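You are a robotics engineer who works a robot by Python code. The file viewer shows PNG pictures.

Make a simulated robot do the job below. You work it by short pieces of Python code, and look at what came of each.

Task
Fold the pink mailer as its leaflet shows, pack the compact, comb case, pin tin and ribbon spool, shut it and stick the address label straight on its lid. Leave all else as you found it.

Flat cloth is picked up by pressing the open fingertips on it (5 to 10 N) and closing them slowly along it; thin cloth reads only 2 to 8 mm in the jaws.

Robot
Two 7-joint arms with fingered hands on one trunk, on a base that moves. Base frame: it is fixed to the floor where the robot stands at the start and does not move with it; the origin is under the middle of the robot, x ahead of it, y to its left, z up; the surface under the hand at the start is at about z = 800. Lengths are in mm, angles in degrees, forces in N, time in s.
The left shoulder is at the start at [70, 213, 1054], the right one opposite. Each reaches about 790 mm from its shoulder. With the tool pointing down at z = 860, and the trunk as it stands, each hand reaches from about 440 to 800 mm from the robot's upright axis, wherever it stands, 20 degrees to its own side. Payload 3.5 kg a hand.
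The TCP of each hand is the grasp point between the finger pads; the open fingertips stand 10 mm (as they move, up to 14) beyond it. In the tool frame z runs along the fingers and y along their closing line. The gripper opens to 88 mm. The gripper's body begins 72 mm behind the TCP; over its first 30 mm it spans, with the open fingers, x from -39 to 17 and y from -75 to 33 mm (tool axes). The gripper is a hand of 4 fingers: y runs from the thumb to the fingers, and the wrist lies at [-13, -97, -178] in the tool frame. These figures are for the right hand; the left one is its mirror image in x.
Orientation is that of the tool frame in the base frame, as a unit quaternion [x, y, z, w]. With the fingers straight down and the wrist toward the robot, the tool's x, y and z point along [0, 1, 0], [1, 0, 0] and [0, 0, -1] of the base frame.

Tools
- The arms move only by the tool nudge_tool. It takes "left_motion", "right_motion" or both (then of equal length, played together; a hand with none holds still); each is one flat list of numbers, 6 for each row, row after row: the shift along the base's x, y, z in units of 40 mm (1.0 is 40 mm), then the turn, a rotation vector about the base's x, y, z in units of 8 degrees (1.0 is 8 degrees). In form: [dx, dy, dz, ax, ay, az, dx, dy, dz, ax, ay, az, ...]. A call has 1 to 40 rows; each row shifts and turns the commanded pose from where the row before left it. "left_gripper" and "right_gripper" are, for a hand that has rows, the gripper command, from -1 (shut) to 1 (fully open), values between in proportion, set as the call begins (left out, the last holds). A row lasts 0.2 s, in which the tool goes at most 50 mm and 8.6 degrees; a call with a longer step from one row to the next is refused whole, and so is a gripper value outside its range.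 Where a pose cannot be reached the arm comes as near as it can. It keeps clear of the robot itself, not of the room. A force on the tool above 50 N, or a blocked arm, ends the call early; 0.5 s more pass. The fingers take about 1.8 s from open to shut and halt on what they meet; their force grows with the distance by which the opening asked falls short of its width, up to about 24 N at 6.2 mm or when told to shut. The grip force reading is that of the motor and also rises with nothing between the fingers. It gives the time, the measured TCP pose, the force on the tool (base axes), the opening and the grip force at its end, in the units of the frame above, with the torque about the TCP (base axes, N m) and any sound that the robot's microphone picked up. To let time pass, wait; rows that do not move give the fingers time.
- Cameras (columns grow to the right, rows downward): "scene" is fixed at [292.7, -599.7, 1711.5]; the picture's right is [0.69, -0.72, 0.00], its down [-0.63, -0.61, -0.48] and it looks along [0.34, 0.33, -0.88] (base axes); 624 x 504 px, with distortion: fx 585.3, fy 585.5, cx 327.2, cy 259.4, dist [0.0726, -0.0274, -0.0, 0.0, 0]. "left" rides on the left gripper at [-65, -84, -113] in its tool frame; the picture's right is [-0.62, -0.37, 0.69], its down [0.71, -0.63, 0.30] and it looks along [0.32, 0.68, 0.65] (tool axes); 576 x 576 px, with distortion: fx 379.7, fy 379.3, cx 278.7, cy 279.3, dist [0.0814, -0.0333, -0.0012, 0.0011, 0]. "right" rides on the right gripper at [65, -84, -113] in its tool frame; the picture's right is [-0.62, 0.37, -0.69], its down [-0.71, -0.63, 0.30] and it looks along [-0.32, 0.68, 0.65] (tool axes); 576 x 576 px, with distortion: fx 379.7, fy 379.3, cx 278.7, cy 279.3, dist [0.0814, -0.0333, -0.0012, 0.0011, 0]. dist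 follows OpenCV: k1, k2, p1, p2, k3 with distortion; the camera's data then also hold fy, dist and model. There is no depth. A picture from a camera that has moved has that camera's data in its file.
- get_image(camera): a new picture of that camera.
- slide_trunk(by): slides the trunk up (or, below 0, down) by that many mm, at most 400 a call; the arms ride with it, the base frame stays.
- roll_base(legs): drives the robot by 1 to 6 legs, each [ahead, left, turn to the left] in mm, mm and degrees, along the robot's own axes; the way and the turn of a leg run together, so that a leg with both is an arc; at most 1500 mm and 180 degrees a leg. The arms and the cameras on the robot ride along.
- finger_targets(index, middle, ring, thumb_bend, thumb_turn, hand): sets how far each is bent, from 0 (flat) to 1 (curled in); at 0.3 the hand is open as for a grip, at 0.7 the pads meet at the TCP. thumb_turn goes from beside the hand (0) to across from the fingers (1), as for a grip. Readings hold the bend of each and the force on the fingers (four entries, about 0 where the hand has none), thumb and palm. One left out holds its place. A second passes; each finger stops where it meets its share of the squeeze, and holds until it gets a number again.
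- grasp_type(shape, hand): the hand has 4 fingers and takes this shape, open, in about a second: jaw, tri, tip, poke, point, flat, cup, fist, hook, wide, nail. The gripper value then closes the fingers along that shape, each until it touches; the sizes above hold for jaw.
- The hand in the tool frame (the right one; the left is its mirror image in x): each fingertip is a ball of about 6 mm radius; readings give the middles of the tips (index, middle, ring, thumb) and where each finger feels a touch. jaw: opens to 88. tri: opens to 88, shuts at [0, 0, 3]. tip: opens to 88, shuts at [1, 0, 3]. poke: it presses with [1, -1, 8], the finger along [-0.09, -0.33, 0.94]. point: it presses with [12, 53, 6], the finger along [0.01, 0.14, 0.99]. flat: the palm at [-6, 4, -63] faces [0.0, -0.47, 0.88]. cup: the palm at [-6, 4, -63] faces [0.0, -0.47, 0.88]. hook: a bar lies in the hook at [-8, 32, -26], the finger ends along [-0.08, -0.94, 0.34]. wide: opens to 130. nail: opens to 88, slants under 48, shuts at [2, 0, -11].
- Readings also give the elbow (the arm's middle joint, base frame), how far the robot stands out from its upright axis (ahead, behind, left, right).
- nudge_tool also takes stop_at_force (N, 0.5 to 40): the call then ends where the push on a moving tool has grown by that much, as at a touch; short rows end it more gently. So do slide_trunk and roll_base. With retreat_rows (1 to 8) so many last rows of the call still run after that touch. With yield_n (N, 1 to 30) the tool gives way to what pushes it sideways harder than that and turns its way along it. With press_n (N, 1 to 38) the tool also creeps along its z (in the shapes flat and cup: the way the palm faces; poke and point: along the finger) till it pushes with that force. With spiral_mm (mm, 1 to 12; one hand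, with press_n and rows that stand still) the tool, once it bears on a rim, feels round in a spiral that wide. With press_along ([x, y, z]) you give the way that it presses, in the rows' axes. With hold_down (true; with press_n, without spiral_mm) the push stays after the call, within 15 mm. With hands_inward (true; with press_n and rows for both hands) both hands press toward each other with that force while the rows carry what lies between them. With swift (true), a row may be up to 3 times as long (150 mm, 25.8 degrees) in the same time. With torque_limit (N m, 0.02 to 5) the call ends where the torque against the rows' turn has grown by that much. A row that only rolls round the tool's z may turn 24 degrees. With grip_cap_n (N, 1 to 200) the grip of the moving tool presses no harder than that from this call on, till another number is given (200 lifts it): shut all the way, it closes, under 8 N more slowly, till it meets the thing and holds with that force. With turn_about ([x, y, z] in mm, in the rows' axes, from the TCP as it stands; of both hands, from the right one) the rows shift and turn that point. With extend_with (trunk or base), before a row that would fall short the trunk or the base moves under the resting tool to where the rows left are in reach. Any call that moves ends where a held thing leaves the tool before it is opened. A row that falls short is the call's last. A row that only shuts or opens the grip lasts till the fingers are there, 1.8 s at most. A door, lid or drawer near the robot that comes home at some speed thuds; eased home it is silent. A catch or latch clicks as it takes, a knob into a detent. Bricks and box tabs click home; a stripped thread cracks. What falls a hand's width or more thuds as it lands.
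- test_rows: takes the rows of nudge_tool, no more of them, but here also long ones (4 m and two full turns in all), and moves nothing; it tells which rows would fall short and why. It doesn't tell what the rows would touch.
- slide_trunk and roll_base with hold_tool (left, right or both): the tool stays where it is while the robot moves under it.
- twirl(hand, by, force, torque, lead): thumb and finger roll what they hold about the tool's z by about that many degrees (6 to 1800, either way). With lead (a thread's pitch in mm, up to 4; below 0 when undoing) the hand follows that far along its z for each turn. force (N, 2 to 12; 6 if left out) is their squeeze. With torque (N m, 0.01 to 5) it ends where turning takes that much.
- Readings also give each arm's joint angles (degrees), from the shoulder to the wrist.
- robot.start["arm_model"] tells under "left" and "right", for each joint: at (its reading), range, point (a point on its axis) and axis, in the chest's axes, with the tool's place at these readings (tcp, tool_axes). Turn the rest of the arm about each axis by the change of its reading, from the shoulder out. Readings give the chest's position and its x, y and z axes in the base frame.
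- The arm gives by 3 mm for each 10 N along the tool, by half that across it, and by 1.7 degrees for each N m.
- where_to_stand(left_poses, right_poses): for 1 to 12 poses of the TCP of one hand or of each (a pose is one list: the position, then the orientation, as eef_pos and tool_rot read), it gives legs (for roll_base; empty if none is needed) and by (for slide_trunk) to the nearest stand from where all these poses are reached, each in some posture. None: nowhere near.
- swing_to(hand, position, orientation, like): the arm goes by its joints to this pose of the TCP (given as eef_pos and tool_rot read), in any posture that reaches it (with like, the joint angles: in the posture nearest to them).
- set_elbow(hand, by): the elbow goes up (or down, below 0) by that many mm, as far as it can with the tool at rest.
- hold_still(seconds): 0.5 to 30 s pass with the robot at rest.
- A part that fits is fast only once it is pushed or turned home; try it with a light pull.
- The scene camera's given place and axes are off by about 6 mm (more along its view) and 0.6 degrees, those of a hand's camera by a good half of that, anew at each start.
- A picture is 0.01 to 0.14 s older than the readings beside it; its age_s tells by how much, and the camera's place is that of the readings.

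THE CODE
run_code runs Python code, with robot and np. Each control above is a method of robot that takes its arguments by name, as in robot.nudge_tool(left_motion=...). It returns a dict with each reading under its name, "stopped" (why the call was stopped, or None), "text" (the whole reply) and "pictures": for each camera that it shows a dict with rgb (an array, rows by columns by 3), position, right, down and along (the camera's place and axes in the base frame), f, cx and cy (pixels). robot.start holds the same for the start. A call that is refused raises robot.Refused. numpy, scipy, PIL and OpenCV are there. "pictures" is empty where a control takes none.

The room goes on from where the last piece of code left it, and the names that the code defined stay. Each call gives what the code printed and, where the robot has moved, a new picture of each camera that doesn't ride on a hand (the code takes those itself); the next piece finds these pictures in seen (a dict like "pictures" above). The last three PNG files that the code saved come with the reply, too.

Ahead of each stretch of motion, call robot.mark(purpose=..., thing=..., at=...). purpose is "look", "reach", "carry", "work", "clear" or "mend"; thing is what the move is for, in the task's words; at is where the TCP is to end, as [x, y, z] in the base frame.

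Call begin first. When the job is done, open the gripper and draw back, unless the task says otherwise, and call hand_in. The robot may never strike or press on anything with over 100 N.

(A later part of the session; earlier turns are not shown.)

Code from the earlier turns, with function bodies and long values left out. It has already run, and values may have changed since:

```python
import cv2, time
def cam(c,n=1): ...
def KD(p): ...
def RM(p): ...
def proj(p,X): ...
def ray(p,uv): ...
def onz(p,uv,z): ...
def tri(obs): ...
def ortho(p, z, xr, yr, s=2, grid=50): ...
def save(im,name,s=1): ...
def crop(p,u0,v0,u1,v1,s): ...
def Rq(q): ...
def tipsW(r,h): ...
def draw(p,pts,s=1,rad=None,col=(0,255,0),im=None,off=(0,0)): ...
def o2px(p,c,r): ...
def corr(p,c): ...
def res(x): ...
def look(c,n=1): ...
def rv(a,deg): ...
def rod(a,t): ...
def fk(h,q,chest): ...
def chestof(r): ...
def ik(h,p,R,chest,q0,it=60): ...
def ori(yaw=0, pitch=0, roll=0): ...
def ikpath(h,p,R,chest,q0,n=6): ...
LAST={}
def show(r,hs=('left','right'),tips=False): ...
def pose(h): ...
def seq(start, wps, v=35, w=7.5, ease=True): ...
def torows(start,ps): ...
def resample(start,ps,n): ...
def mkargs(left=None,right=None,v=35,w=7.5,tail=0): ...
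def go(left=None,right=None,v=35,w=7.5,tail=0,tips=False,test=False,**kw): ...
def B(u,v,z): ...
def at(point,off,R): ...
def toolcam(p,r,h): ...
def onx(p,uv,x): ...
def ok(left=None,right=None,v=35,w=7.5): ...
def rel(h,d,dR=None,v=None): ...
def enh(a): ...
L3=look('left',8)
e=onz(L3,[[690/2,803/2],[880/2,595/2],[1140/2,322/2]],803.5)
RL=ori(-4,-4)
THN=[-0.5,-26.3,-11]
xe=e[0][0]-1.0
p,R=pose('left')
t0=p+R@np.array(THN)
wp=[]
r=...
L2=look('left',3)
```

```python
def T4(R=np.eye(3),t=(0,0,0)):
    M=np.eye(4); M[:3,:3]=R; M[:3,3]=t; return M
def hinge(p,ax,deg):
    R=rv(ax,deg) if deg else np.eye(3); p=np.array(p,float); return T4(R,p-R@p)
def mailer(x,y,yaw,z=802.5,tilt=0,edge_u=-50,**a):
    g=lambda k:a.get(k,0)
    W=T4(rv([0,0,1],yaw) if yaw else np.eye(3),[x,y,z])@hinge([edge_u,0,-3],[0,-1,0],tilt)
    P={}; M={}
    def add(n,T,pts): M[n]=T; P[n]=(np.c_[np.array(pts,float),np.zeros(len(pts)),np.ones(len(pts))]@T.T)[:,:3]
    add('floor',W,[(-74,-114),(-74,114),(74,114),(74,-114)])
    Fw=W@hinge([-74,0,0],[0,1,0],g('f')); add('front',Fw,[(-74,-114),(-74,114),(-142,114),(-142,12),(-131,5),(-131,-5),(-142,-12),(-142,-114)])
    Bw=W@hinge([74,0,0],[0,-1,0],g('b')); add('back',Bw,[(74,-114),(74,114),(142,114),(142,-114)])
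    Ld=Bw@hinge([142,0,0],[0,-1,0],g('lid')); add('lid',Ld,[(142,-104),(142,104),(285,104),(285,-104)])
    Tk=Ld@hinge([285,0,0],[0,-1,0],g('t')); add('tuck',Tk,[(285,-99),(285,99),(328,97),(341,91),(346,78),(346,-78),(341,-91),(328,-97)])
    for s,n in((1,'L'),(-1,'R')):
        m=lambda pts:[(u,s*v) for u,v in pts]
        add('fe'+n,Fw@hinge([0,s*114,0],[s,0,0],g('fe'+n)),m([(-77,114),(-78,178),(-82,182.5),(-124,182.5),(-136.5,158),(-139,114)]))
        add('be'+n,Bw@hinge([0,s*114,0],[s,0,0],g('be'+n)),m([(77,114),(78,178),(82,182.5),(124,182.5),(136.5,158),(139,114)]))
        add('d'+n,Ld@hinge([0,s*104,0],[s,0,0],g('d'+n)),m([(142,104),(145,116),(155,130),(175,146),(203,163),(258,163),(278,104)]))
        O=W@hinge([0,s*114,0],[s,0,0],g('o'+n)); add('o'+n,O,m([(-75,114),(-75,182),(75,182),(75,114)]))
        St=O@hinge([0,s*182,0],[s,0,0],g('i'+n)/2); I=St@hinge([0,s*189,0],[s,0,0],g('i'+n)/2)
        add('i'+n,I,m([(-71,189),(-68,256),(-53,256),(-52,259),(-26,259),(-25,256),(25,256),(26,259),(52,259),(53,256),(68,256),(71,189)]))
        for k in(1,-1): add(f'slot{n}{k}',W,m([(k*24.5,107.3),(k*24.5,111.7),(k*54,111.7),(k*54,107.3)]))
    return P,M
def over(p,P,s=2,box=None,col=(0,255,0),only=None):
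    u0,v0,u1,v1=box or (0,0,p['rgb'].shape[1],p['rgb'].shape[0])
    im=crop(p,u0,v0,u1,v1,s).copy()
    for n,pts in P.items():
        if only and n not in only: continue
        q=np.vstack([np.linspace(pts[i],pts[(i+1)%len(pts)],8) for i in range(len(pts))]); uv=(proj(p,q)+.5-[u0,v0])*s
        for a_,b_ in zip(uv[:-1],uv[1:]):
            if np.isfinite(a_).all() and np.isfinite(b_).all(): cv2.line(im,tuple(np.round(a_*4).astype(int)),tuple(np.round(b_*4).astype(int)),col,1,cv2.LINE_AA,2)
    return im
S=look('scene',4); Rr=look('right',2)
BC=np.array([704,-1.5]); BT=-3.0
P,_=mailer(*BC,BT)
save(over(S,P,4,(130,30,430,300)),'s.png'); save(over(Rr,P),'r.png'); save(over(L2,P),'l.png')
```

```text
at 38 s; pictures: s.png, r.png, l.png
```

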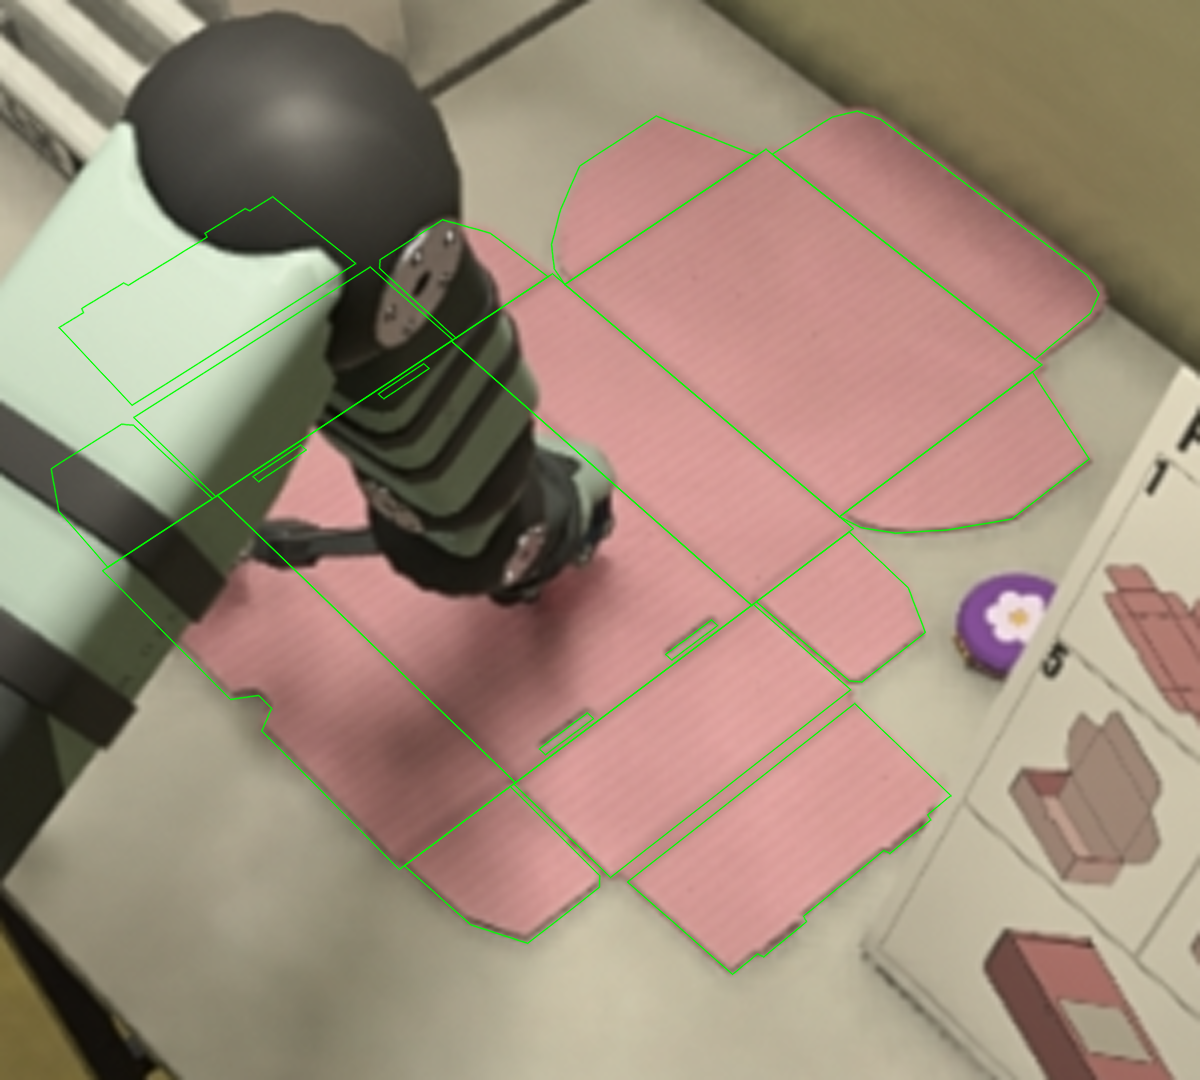

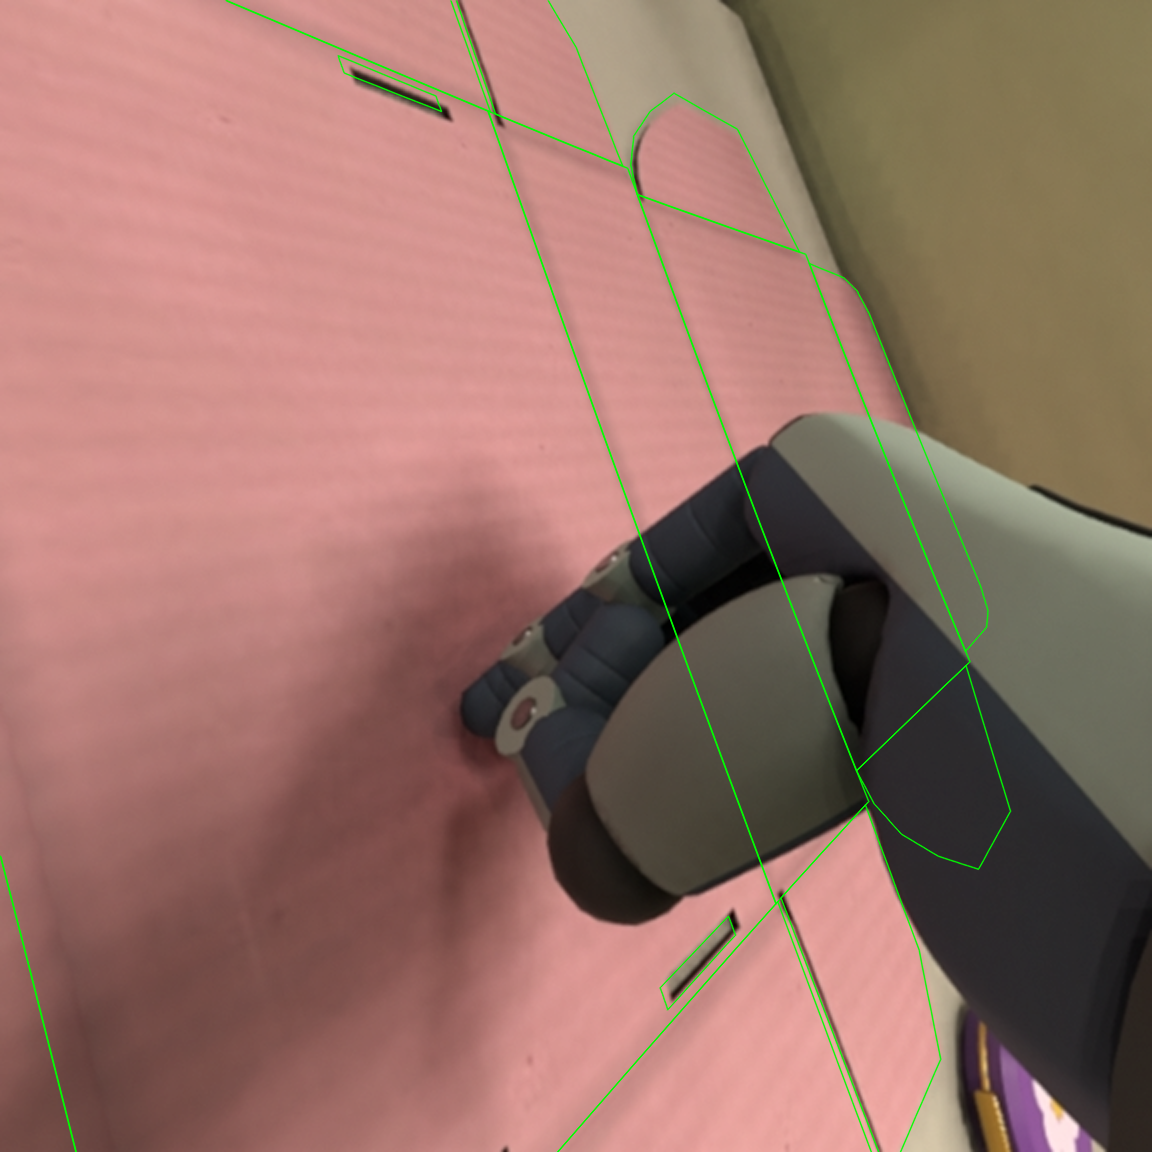

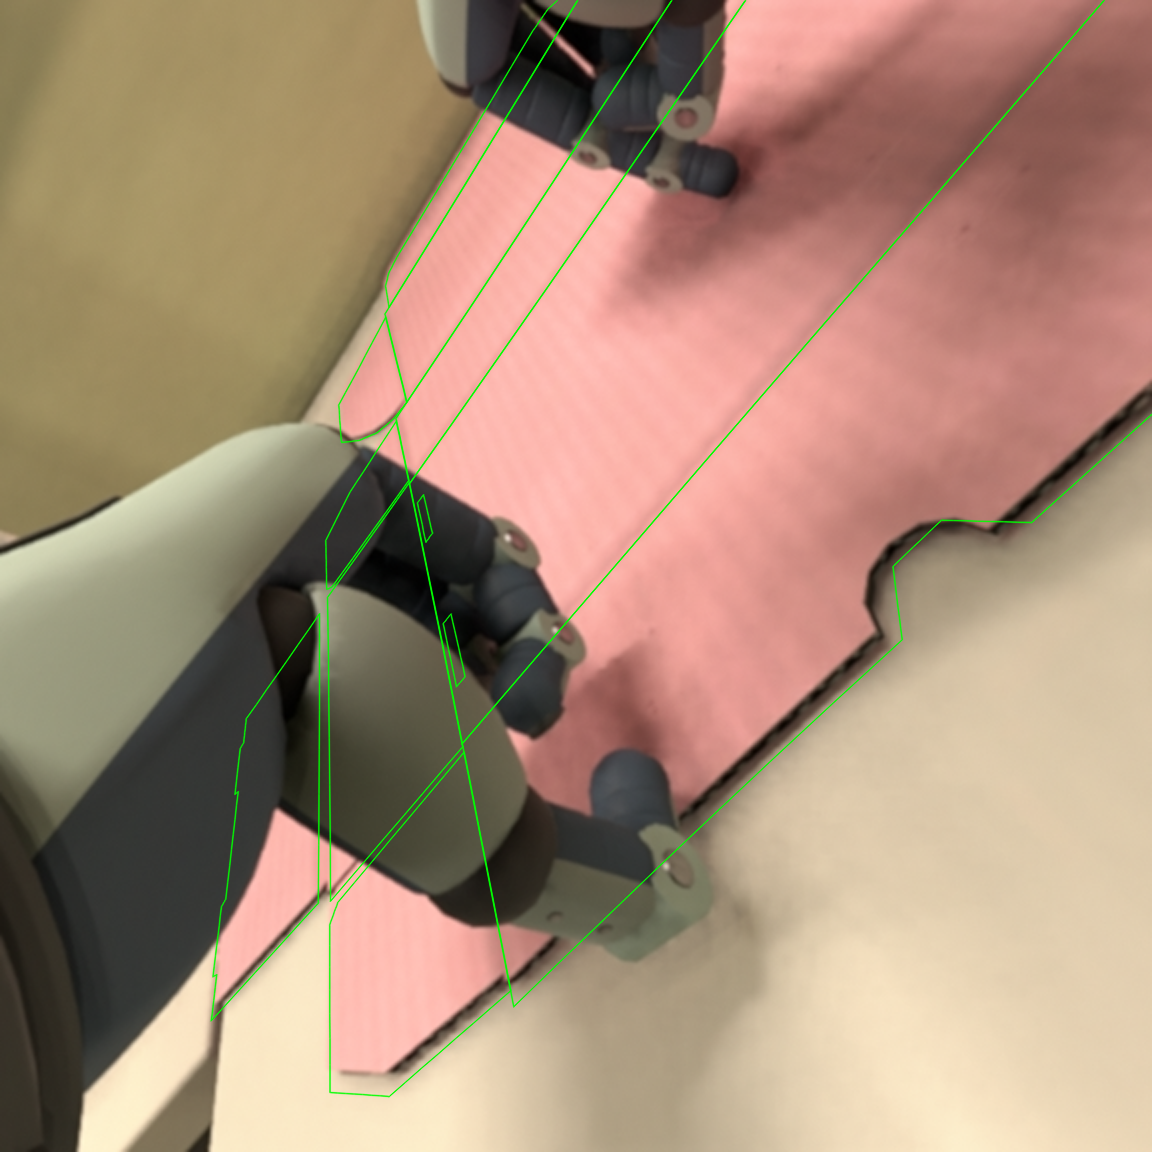

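```python
robot.mark(purpose='carry',thing='pink mailer',at=[482,-39,810])
r=robot.roll_base(legs=[[-226,0,0]]); show(r,tips=True); print(r['robot x, y, heading'],r['chest position'])
S=look('scene',4); Rr=look('right',2); L2=look('left',2)
BC=np.array([480,-2.]); P,_=mailer(*BC,BT)
save(over(S,P,3,(30,80,380,400)),'s.png'); save(over(Rr,P),'r.png'); save(over(L2,P),'l.png')
```

```text
t 39.9 stopped: None
left [367.3  63.8 811.2] yaw/pitch/roll [-4.3 10.2  1. ] F [0.3, 0.3, 0.2] M [-0.01, -0.02, 0.0] w 9.8 ff [0.0, 0.0, 0.0, 0.0, 0.0, 0.0] q [108. -18.  35. 128.  69.  51.  56.]
   bend [0.9, 0.93, 0.95, 0.39, 1.0] tips [[-4.2, -13.1, -32.0], [8.1, -2.7, -40.3], [20.9, -5.6, -47.3], [-1.3, -26.0, -11.8]] 
   W [[348.4, 60.5, 840.3], [358.1, 71.9, 850.5], [355.0, 84.9, 857.1], [339.6, 64.5, 818.2]]
right [479.5 -41.1 806.3] yaw/pitch/roll [29.3  0.1  0.3] F [-1.0, 0.6, 6.6] M [0.0, 0.07, -0.04] w 0.1 ff [5.9, 0.0, 0.1, 0.1, 0.0, 0.1] q [116.  -6.  16. 103.  -1.  21. -22.]
   bend [0.76, 0.93, 0.95, 1.0, 1.0] tips [[3.7, -10.4, -3.0], [-6.6, -3.1, -38.9], [-21.2, -6.1, -45.8], [5.3, -3.1, -33.8]] 
   W [[468.6, -43.0, 809.3], [480.1, -48.6, 845.2], [484.6, -62.8, 852.0], [474.2, -38.2, 840.1]]
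   right_touch : [[6.4, -9.6, 4.1], None, None, None]
[-35.4, -0.5, -0.4] [-28.6, 0.9, 1154.5]
at 40 s; pictures: scene, s.png, r.png, l.png
```

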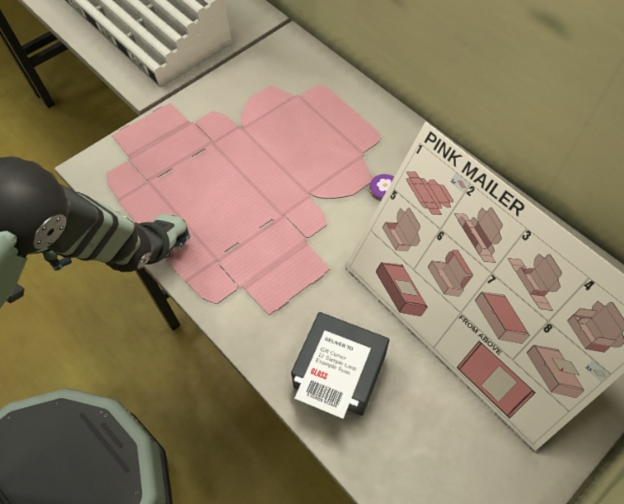

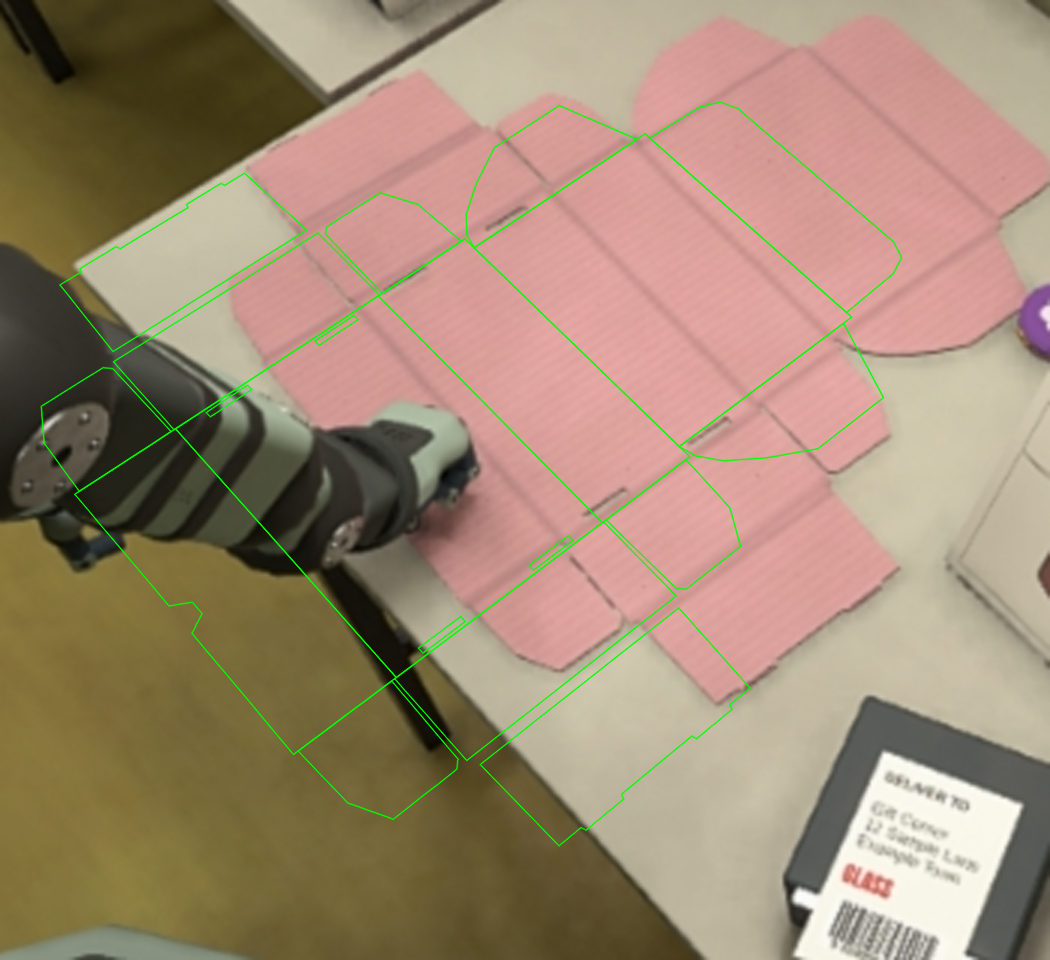

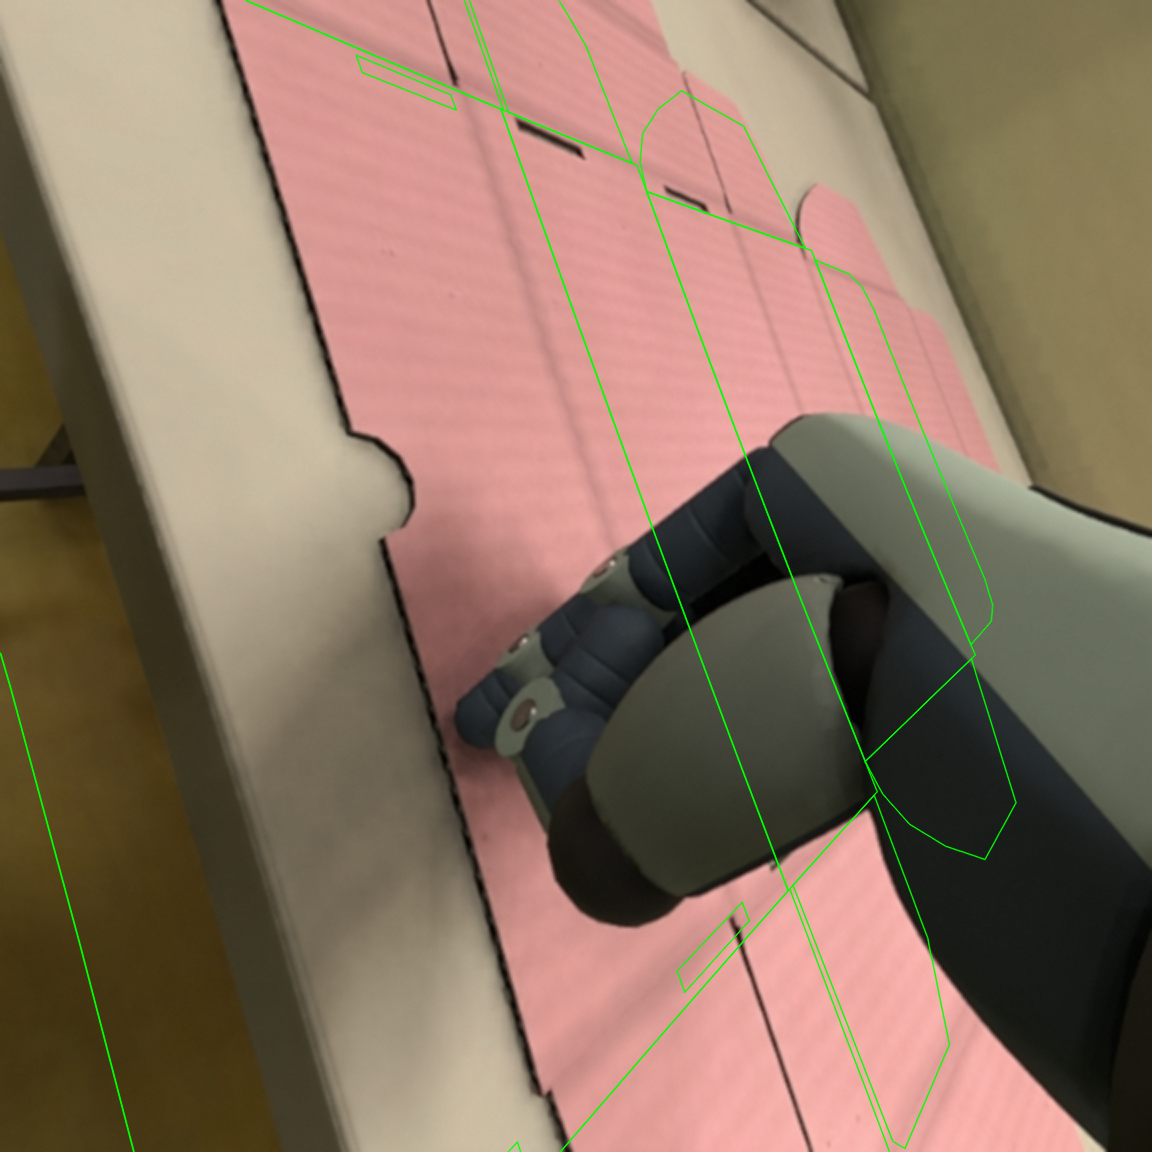

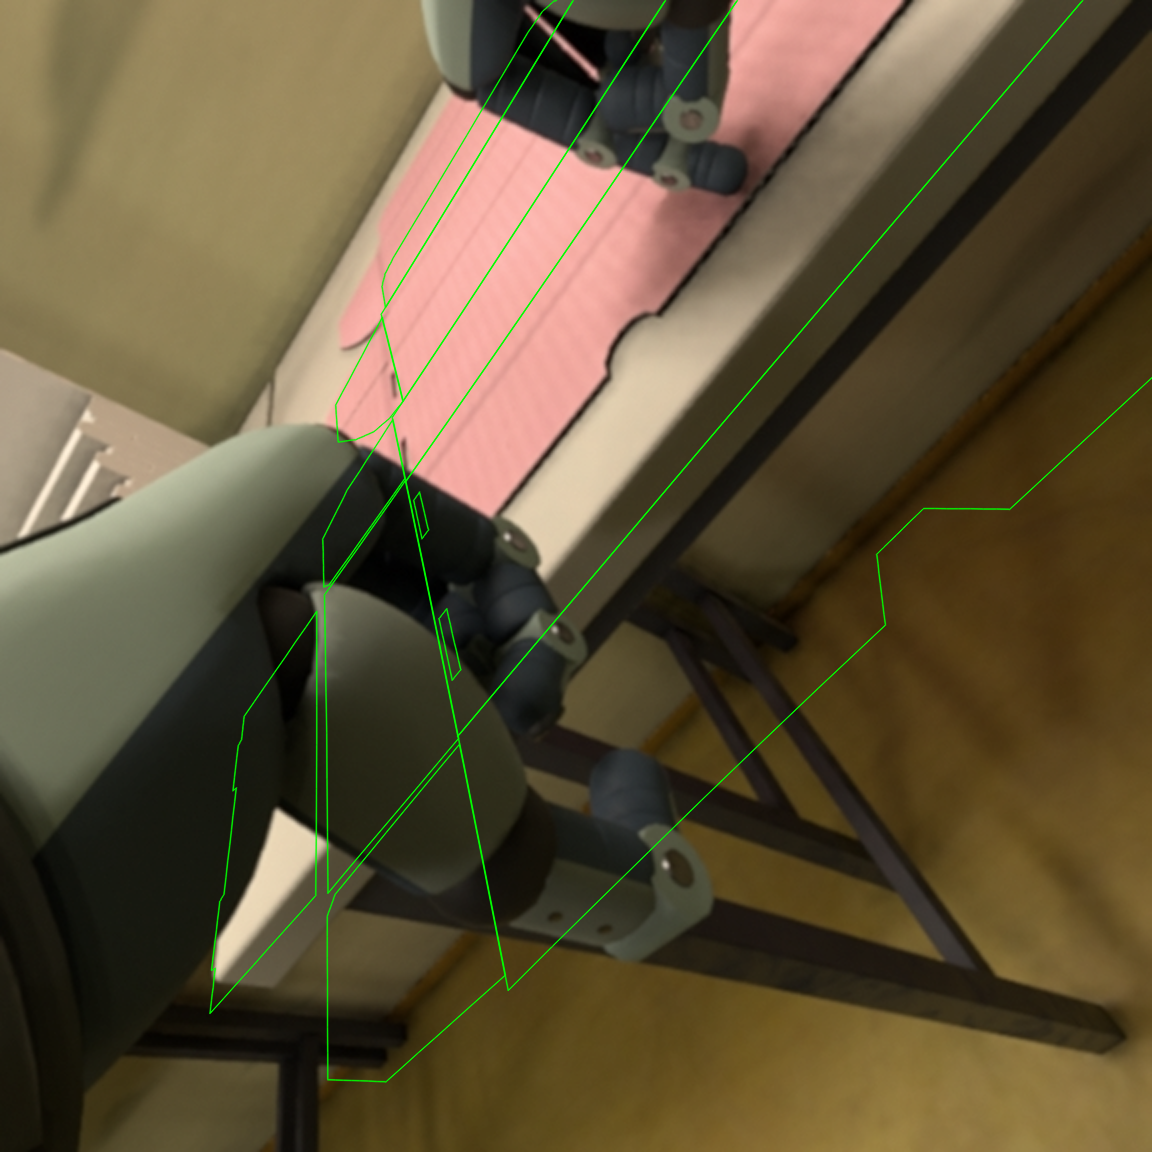

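```python
def fit2d(obs,z=802.5):
    A=np.array([o[0] for o in obs],float); Bp=np.array([onz(o[1],[o[2]],z)[0,:2] for o in obs])
    a0,b0=A.mean(0),Bp.mean(0); H=(A-a0).T@(Bp-b0); th=np.arctan2(H[0,1]-H[1,0],H[0,0]+H[1,1])
    R=np.array([[np.cos(th),-np.sin(th)],[np.sin(th),np.cos(th)]]); c=b0-R@a0
    print('center',c,'yaw',np.degrees(th),'res',np.linalg.norm(A@R.T+c-Bp,axis=1)); return c,float(np.degrees(th))
f=lambda x,y:(x/3+30-.5,y/3+80-.5)
BC,BT=fit2d([((-68,-256),S,f(718,702)),((68,-256),S,f(899,568)),((68,256),S,f(421,71)),((-68,256),S,f(247,168)),((258,163),S,f(721,16)),((-124,-182.5),S,f(560,669)),((39,-109.5),S,f(710,430)),((39,109.5),S,f(506,217))])
robot.mark(purpose='mend',thing='pink mailer',at=list(B(-45,-30,812)))
RH=ori(15,0)
r=go(right=[rel('right',[10,0,22]),(B(-45,-30,832),RH)],v=30)
r=robot.grasp_type(shape='jaw',hand='right')
r=robot.grasp_type(shape='hook',hand='left')
r=go(right=[(B(-45,-30,812.5),RH)],v=8,tips=True)
L2=look('left',2); save(draw(L2,tipsW(r,'left'),2,6),'l.png')
```

```text
center [608.16  -7.5 ] yaw -5.689023106000783 res [1.13 1.38 2.72 2.05 1.16 2.07 2.39 1.14]
t 41.4 stopped: None
left [367.4  63.6 811.2] yaw/pitch/roll [-4.3 10.2  1. ] F [-0.1, 0.4, 0.3] M [0.03, 0.03, 0.02] w 9.8 ff [0.0, 0.1, 0.0, 0.0, 0.0, 0.0] q [108. -18.  35. 128.  69.  51.  57.]
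right [558.3 -31.1 833. ] yaw/pitch/roll [15.   0.1  0.1] F [-0.2, 0.4, 0.0] M [0.01, 0.05, 0.04] w 0.1 ff [0.1, 0.0, 0.0, 0.0, 0.0, 0.1] q [114.  -9.  19.  85.  12.   8.  -6.]
   right joints allow a turn about the tool's z of : [60.0, -90.0]
t 45.8 stopped: None
left [367.5  63.7 811. ] yaw/pitch/roll [-4.3 10.2  1. ] F [-0.2, 0.4, 0.2] M [-0.02, -0.01, 0.02] w 40.1 ff [0.0, 0.0, 0.1, 0.1, 0.0, 0.0] q [108. -18.  35. 128.  69.  51.  56.]
   bend [0.6, 0.52, 0.58, 0.76, 0.13] tips [[-6.9, 27.9, -13.6], [8.7, 31.6, -8.0], [23.6, 25.2, -14.4], [-41.6, 40.9, -35.4]] 
   W [[391.9, 54.6, 829.2], [397.7, 69.9, 824.6], [391.4, 85.2, 830.1], [398.2, 18.9, 852.3]]
right [560.3 -35.8 812.7] yaw/pitch/roll [15.   0.1  0.1] F [-0.7, 0.4, 0.1] M [0.01, 0.0, -0.01] w 87.2 ff [0.1, 0.1, 0.0, 0.1, 0.1, 0.0] q [111.  -9.  18.  83.  11.   9.  -6.]
   bend [0.3, 0.3, 0.3, 0.29, 0.97] tips [[4.7, 48.8, 1.8], [-9.1, 50.4, 2.9], [-23.6, 50.1, 0.4], [0.7, -50.6, 0.8]] 
   W [[606.2, -18.7, 811.0], [611.3, -31.6, 809.9], [614.8, -45.7, 812.4], [511.2, -48.2, 811.8]]
   right joints allow a turn about the tool's z of : [60.0, -80.0]
at 46 s; pictures: scene, l.png
```

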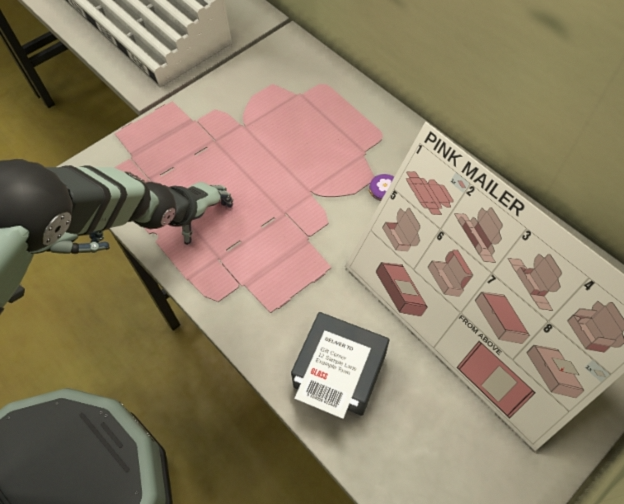

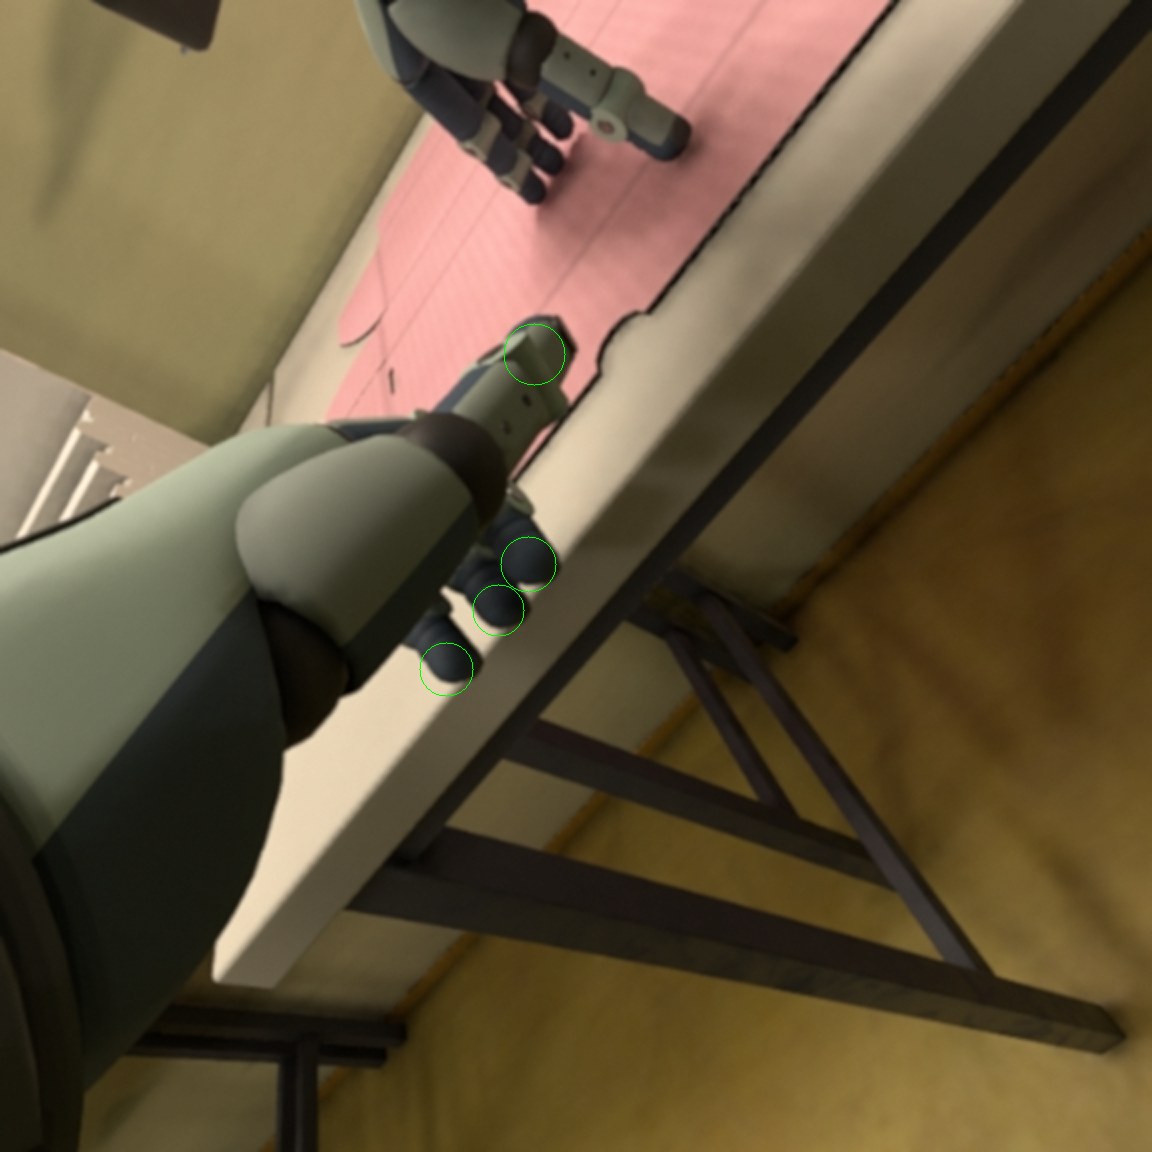

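```python
S=look('scene',4)
def autofit(p,x0,keys,only,z=802.5,fixed={},roi=None):
    # fit model edges to the pink outline; x0 = dict of start values, keys = those to vary
    rgb=p['rgb'].astype(float); pink=cv2.GaussianBlur(((rgb[...,0]-rgb[...,1])/(rgb[...,0]+rgb[...,1]+1)).astype(np.float32),(0,0),0.7)
    return pink
save(crop(S,80,60,400,330,4),'s.png')
for dz in(0,-50,-100,-150):
    c=chestof(LAST); c=(c[0]+[0,0,dz],c[1])
    for pi in(0,8):
        q,ep,er,_=ikpath('left',[748,110,845],ori(0,pi),c,LAST['left_joint angles']); print(dz,pi,q.round(),round(ep,1),round(er,1))
go(left=[([420,100,880],ori(0,5)),([745,110,900],ori(0,5)),([748,110,845],ori(0,5))],test=True);
```

```text
0 0 [ 86.  -9.  -9.  17.  -0. -30.  13.] 32.5 2.6
0 8 [ 78.  -9. -14.   4.   0. -29.  16.] 16.9 1.1
-50 0 [ 90.  -9.  -8.  15.  -0. -36.  12.] 24.8 2.4
-50 8 [ 84.  -9. -11.   7.   0. -32.  15.] 8.5 0.7
-100 0 [ 88.  -8.  -7.   3.   0. -47.  11.] 20.1 1.9
-100 8 [ 91.  -9.  -9.  11.  -0. -35.  13.] 1.9 0.4
-150 0 [ 93.  -8.  -6.   3.   0. -51.  10.] 19.3 1.9
-150 8 [ 96.  -9.  -8.  11.   0. -40.  12.] 0.7 0.2
left hand would fall short: row 13, 14, 15 (row 13: the arm is stretched; short by 17.0 mm and 0.0 degrees; no clear posture reaches the last pose from here; it does with the base 100.0 mm ahead and 0.0 to the left; with extend_with the robot looks for a place from which the rows are in reach)
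left fingertips at the last pose, as now bent (base frame): [[775.0, 103.0, 862.0], [778.0, 119.0, 857.0], [773.0, 133.0, 862.0], [786.0, 68.0, 884.0]]
at 46 s; pictures: scene, s.png
```

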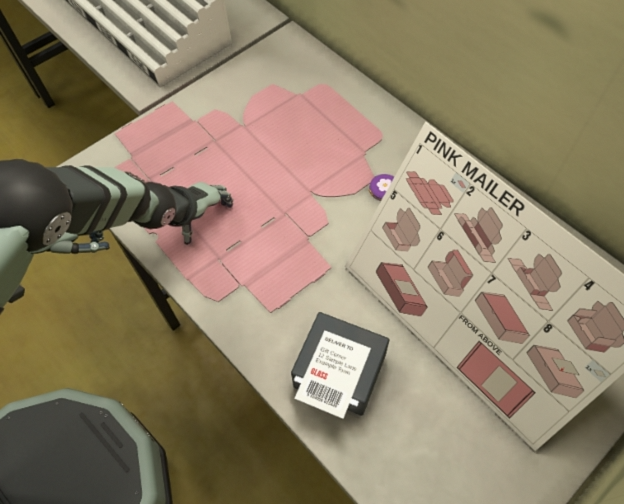

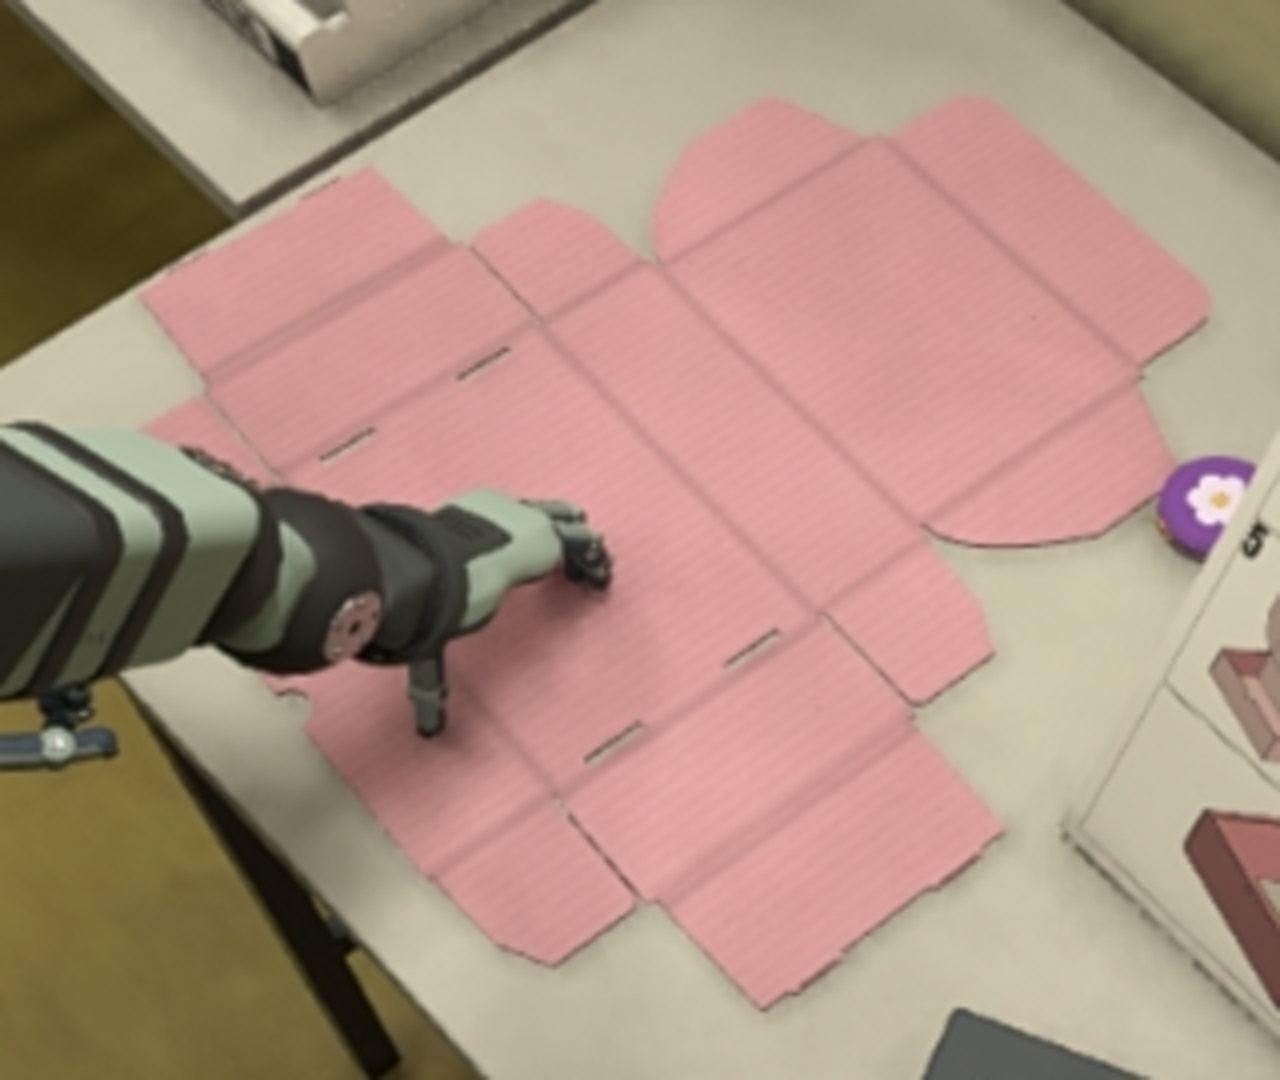

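```python
f=lambda x,y:(x/4+80-.5,y/4+60-.5)
BC,BT=fit2d([((-68,-256),S,f(764,1009)),((68,-256),S,f(1003,830)),((68,256),S,f(371,168)),((-68,256),S,f(141,296)),((258,163),S,f(771,97)),((-124,-182.5),S,f(553,966)),((39,-109.5),S,f(752,647)),((39,109.5),S,f(484,363)),((-39,109.5),S,f(347,444)),((-39,-109.5),S,f(614,742))])
# table edge from the hand camera and the scene
print('edge',onz(L2,[[213/2,970/2],[545/2,578/2],[1025/2,0]],800),onz(S,[f(125,683),f(485,1078)],800))
RL=ori(0,5)
print(ok(left=[([400,110,900],RL),([722,115,930],RL),([722,110,893],RL)]))
wl=[([390,100,880],RL),([560,140,945],RL)]
robot.mark(purpose='reach',thing='pink mailer lid',at=[560,140,945])
r=robot.finger_targets(thumb_bend=1.0,thumb_turn=1.0,hand='left')
if ok(wl): r=go(left=wl,v=40,tips=True)
```

```text
center [613.31  -6.88] yaw -5.998372492671609 res [1.23 1.35 2.81 2.67 1.73 0.78 2.39 0.62 1.33 1.68]
edge [[443.55 262.   800.  ]
 [428.5   69.55 800.  ]
 [418.81 -89.42 800.  ]] [[ 430.85   73.94  800.  ]
 [ 418.45 -192.35  800.  ]]
True
t 48.8 stopped: None
left [560.4 140.7 947.4] yaw/pitch/roll [-0.2  4.9  0.2] F [0.7, -0.5, 0.6] M [-0.01, 0.02, -0.02] w 17.8 ff [0.0, 0.0, 0.1, 0.1, 0.0, 0.1] q [127.  19.  37. 102.  37.  14. -12.]
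   bend [0.6, 0.52, 0.59, 1.0, 0.2] tips [[-6.9, 27.9, -13.6], [8.7, 31.6, -8.0], [23.6, 25.2, -14.4], [-28.8, 32.3, -36.9]] 
   W [[587.0, 133.6, 963.3], [591.2, 149.2, 958.1], [584.4, 164.2, 964.0], [589.3, 111.7, 986.8]]
right [561.6 -34.4 811.9] yaw/pitch/roll [15.   0.2 -0. ] F [0.6, 0.3, -0.3] M [0.01, -0.01, 0.01] w 87.2 ff [0.0, 0.1, 0.1, 0.0, 0.1, 0.0] q [111.  -9.  18.  83.  11.   9.  -6.]
   bend [0.3, 0.3, 0.3, 0.29, 0.97] tips [[4.7, 48.8, 1.8], [-9.1, 50.4, 2.9], [-23.6, 50.1, 0.4], [0.7, -50.6, 0.8]] 
   W [[607.5, -17.3, 810.2], [612.6, -30.2, 809.1], [616.1, -44.3, 811.6], [512.5, -46.8, 811.0]]
   left joints allow a turn about the tool's z of : [140.0, -90.0]
at 49 s; pictures: scene
```

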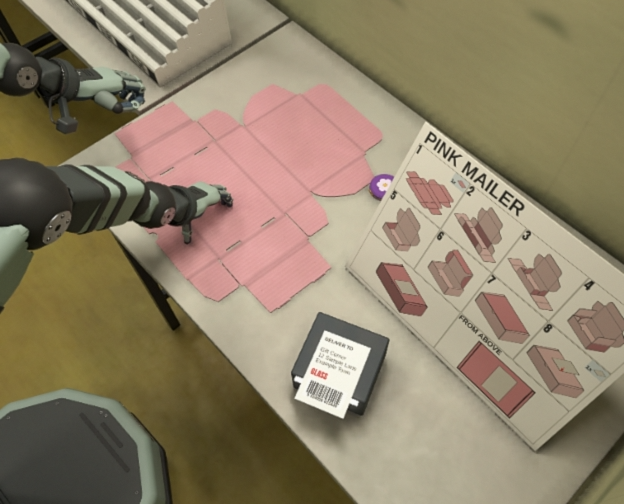

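```python
robot.mark(purpose='carry',thing='pink mailer',at=[425,-33,810])
r=robot.nudge_tool(right_motion=[0]*6*3,press_n=7,press_along=[0,0,-1]); show(r,['right'],True)
p,R=pose('right')
wp=[(p+[-8,0,0],R,4),(np.array([432,-33.2,p[2]]),rv([0,0,1],3)@R,12),(np.array([425.5,-33.2,p[2]]),rv([0,0,1],3)@R,4)]
if ok(right=wp):
    r=go(right=wp,press_n=7,press_along=[0,0,-1],tips=True)
S=look('scene',4); L2=look('left',2); Rr=look('right',2)
P,_=mailer(475.5,-3,-3)
save(over(S,P,4,(40,100,360,380)),'s.png'); save(over(L2,P),'l.png'); save(over(Rr,P),'r.png')
```

```text
t 49.8 stopped: None
right [560.5 -34.5 811.3] yaw/pitch/roll [15.   0.9 -0.2] F [-1.9, -1.1, 7.0] M [0.01, -0.34, -0.02] w 86.7 ff [0.0, 6.8, 0.0, 0.0, 0.2, 0.0] q [111. -10.  18.  83.  11.  10.  -6.]
   bend [0.3, 0.3, 0.3, 0.29, 0.97] tips [[4.7, 48.8, 1.8], [-9.1, 50.4, 2.9], [-23.6, 50.1, 0.4], [0.7, -50.6, 0.8]] 
   W [[606.5, -17.4, 810.2], [611.6, -30.3, 809.2], [615.0, -44.4, 811.7], [511.5, -46.9, 809.7]]
   left_mean force : [-0.23, 0.23, 0.14]
   right_mean force : [-0.91, -0.41, 5.0]
   right_touch : [None, [-7.8, 52.1, 9.0], None, None]
   right joints allow a turn about the tool's z of : [40.0, -80.0]
t 53.3 stopped: None
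left [558.9 140.7 947.5] yaw/pitch/roll [-0.1  5.2  0.2] F [-0.2, -0.1, 0.4] M [-0.02, 0.0, -0.01] w 17.9 ff [0.0, 0.1, 0.0, 0.0, 0.1, 0.0] q [127.  19.  37. 102.  37.  14. -12.]
   bend [0.6, 0.52, 0.59, 1.0, 0.2] tips [[-6.9, 27.9, -13.6], [8.7, 31.6, -8.0], [23.6, 25.2, -14.4], [-28.8, 32.3, -36.9]] 
   W [[585.4, 133.7, 963.5], [589.7, 149.3, 958.3], [582.7, 164.2, 964.2], [587.7, 111.7, 987.1]]
right [427.2 -31.8 812.3] yaw/pitch/roll [17.8  0.8 -0.1] F [2.5, 0.2, 7.5] M [0.07, -0.43, -0.03] w 87.1 ff [0.0, 7.6, 0.0, 0.0, 0.1, 0.0] q [120. -11.  23. 115.  16.  33.   2.]
   bend [0.3, 0.31, 0.3, 0.29, 0.97] tips [[4.7, 48.8, 1.8], [-8.8, 47.9, 2.7], [-23.6, 50.1, 0.4], [0.7, -50.6, 0.8]] 
   W [[472.2, -12.4, 811.2], [475.5, -25.5, 810.3], [482.1, -38.9, 812.7], [378.8, -46.6, 810.8]]
   right_touch : [None, [-8.0, 50.4, 10.0], None, None]
   right joints allow a turn about the tool's z of : [40.0, -220.0]
at 53 s; pictures: scene, s.png, l.png, r.png
```

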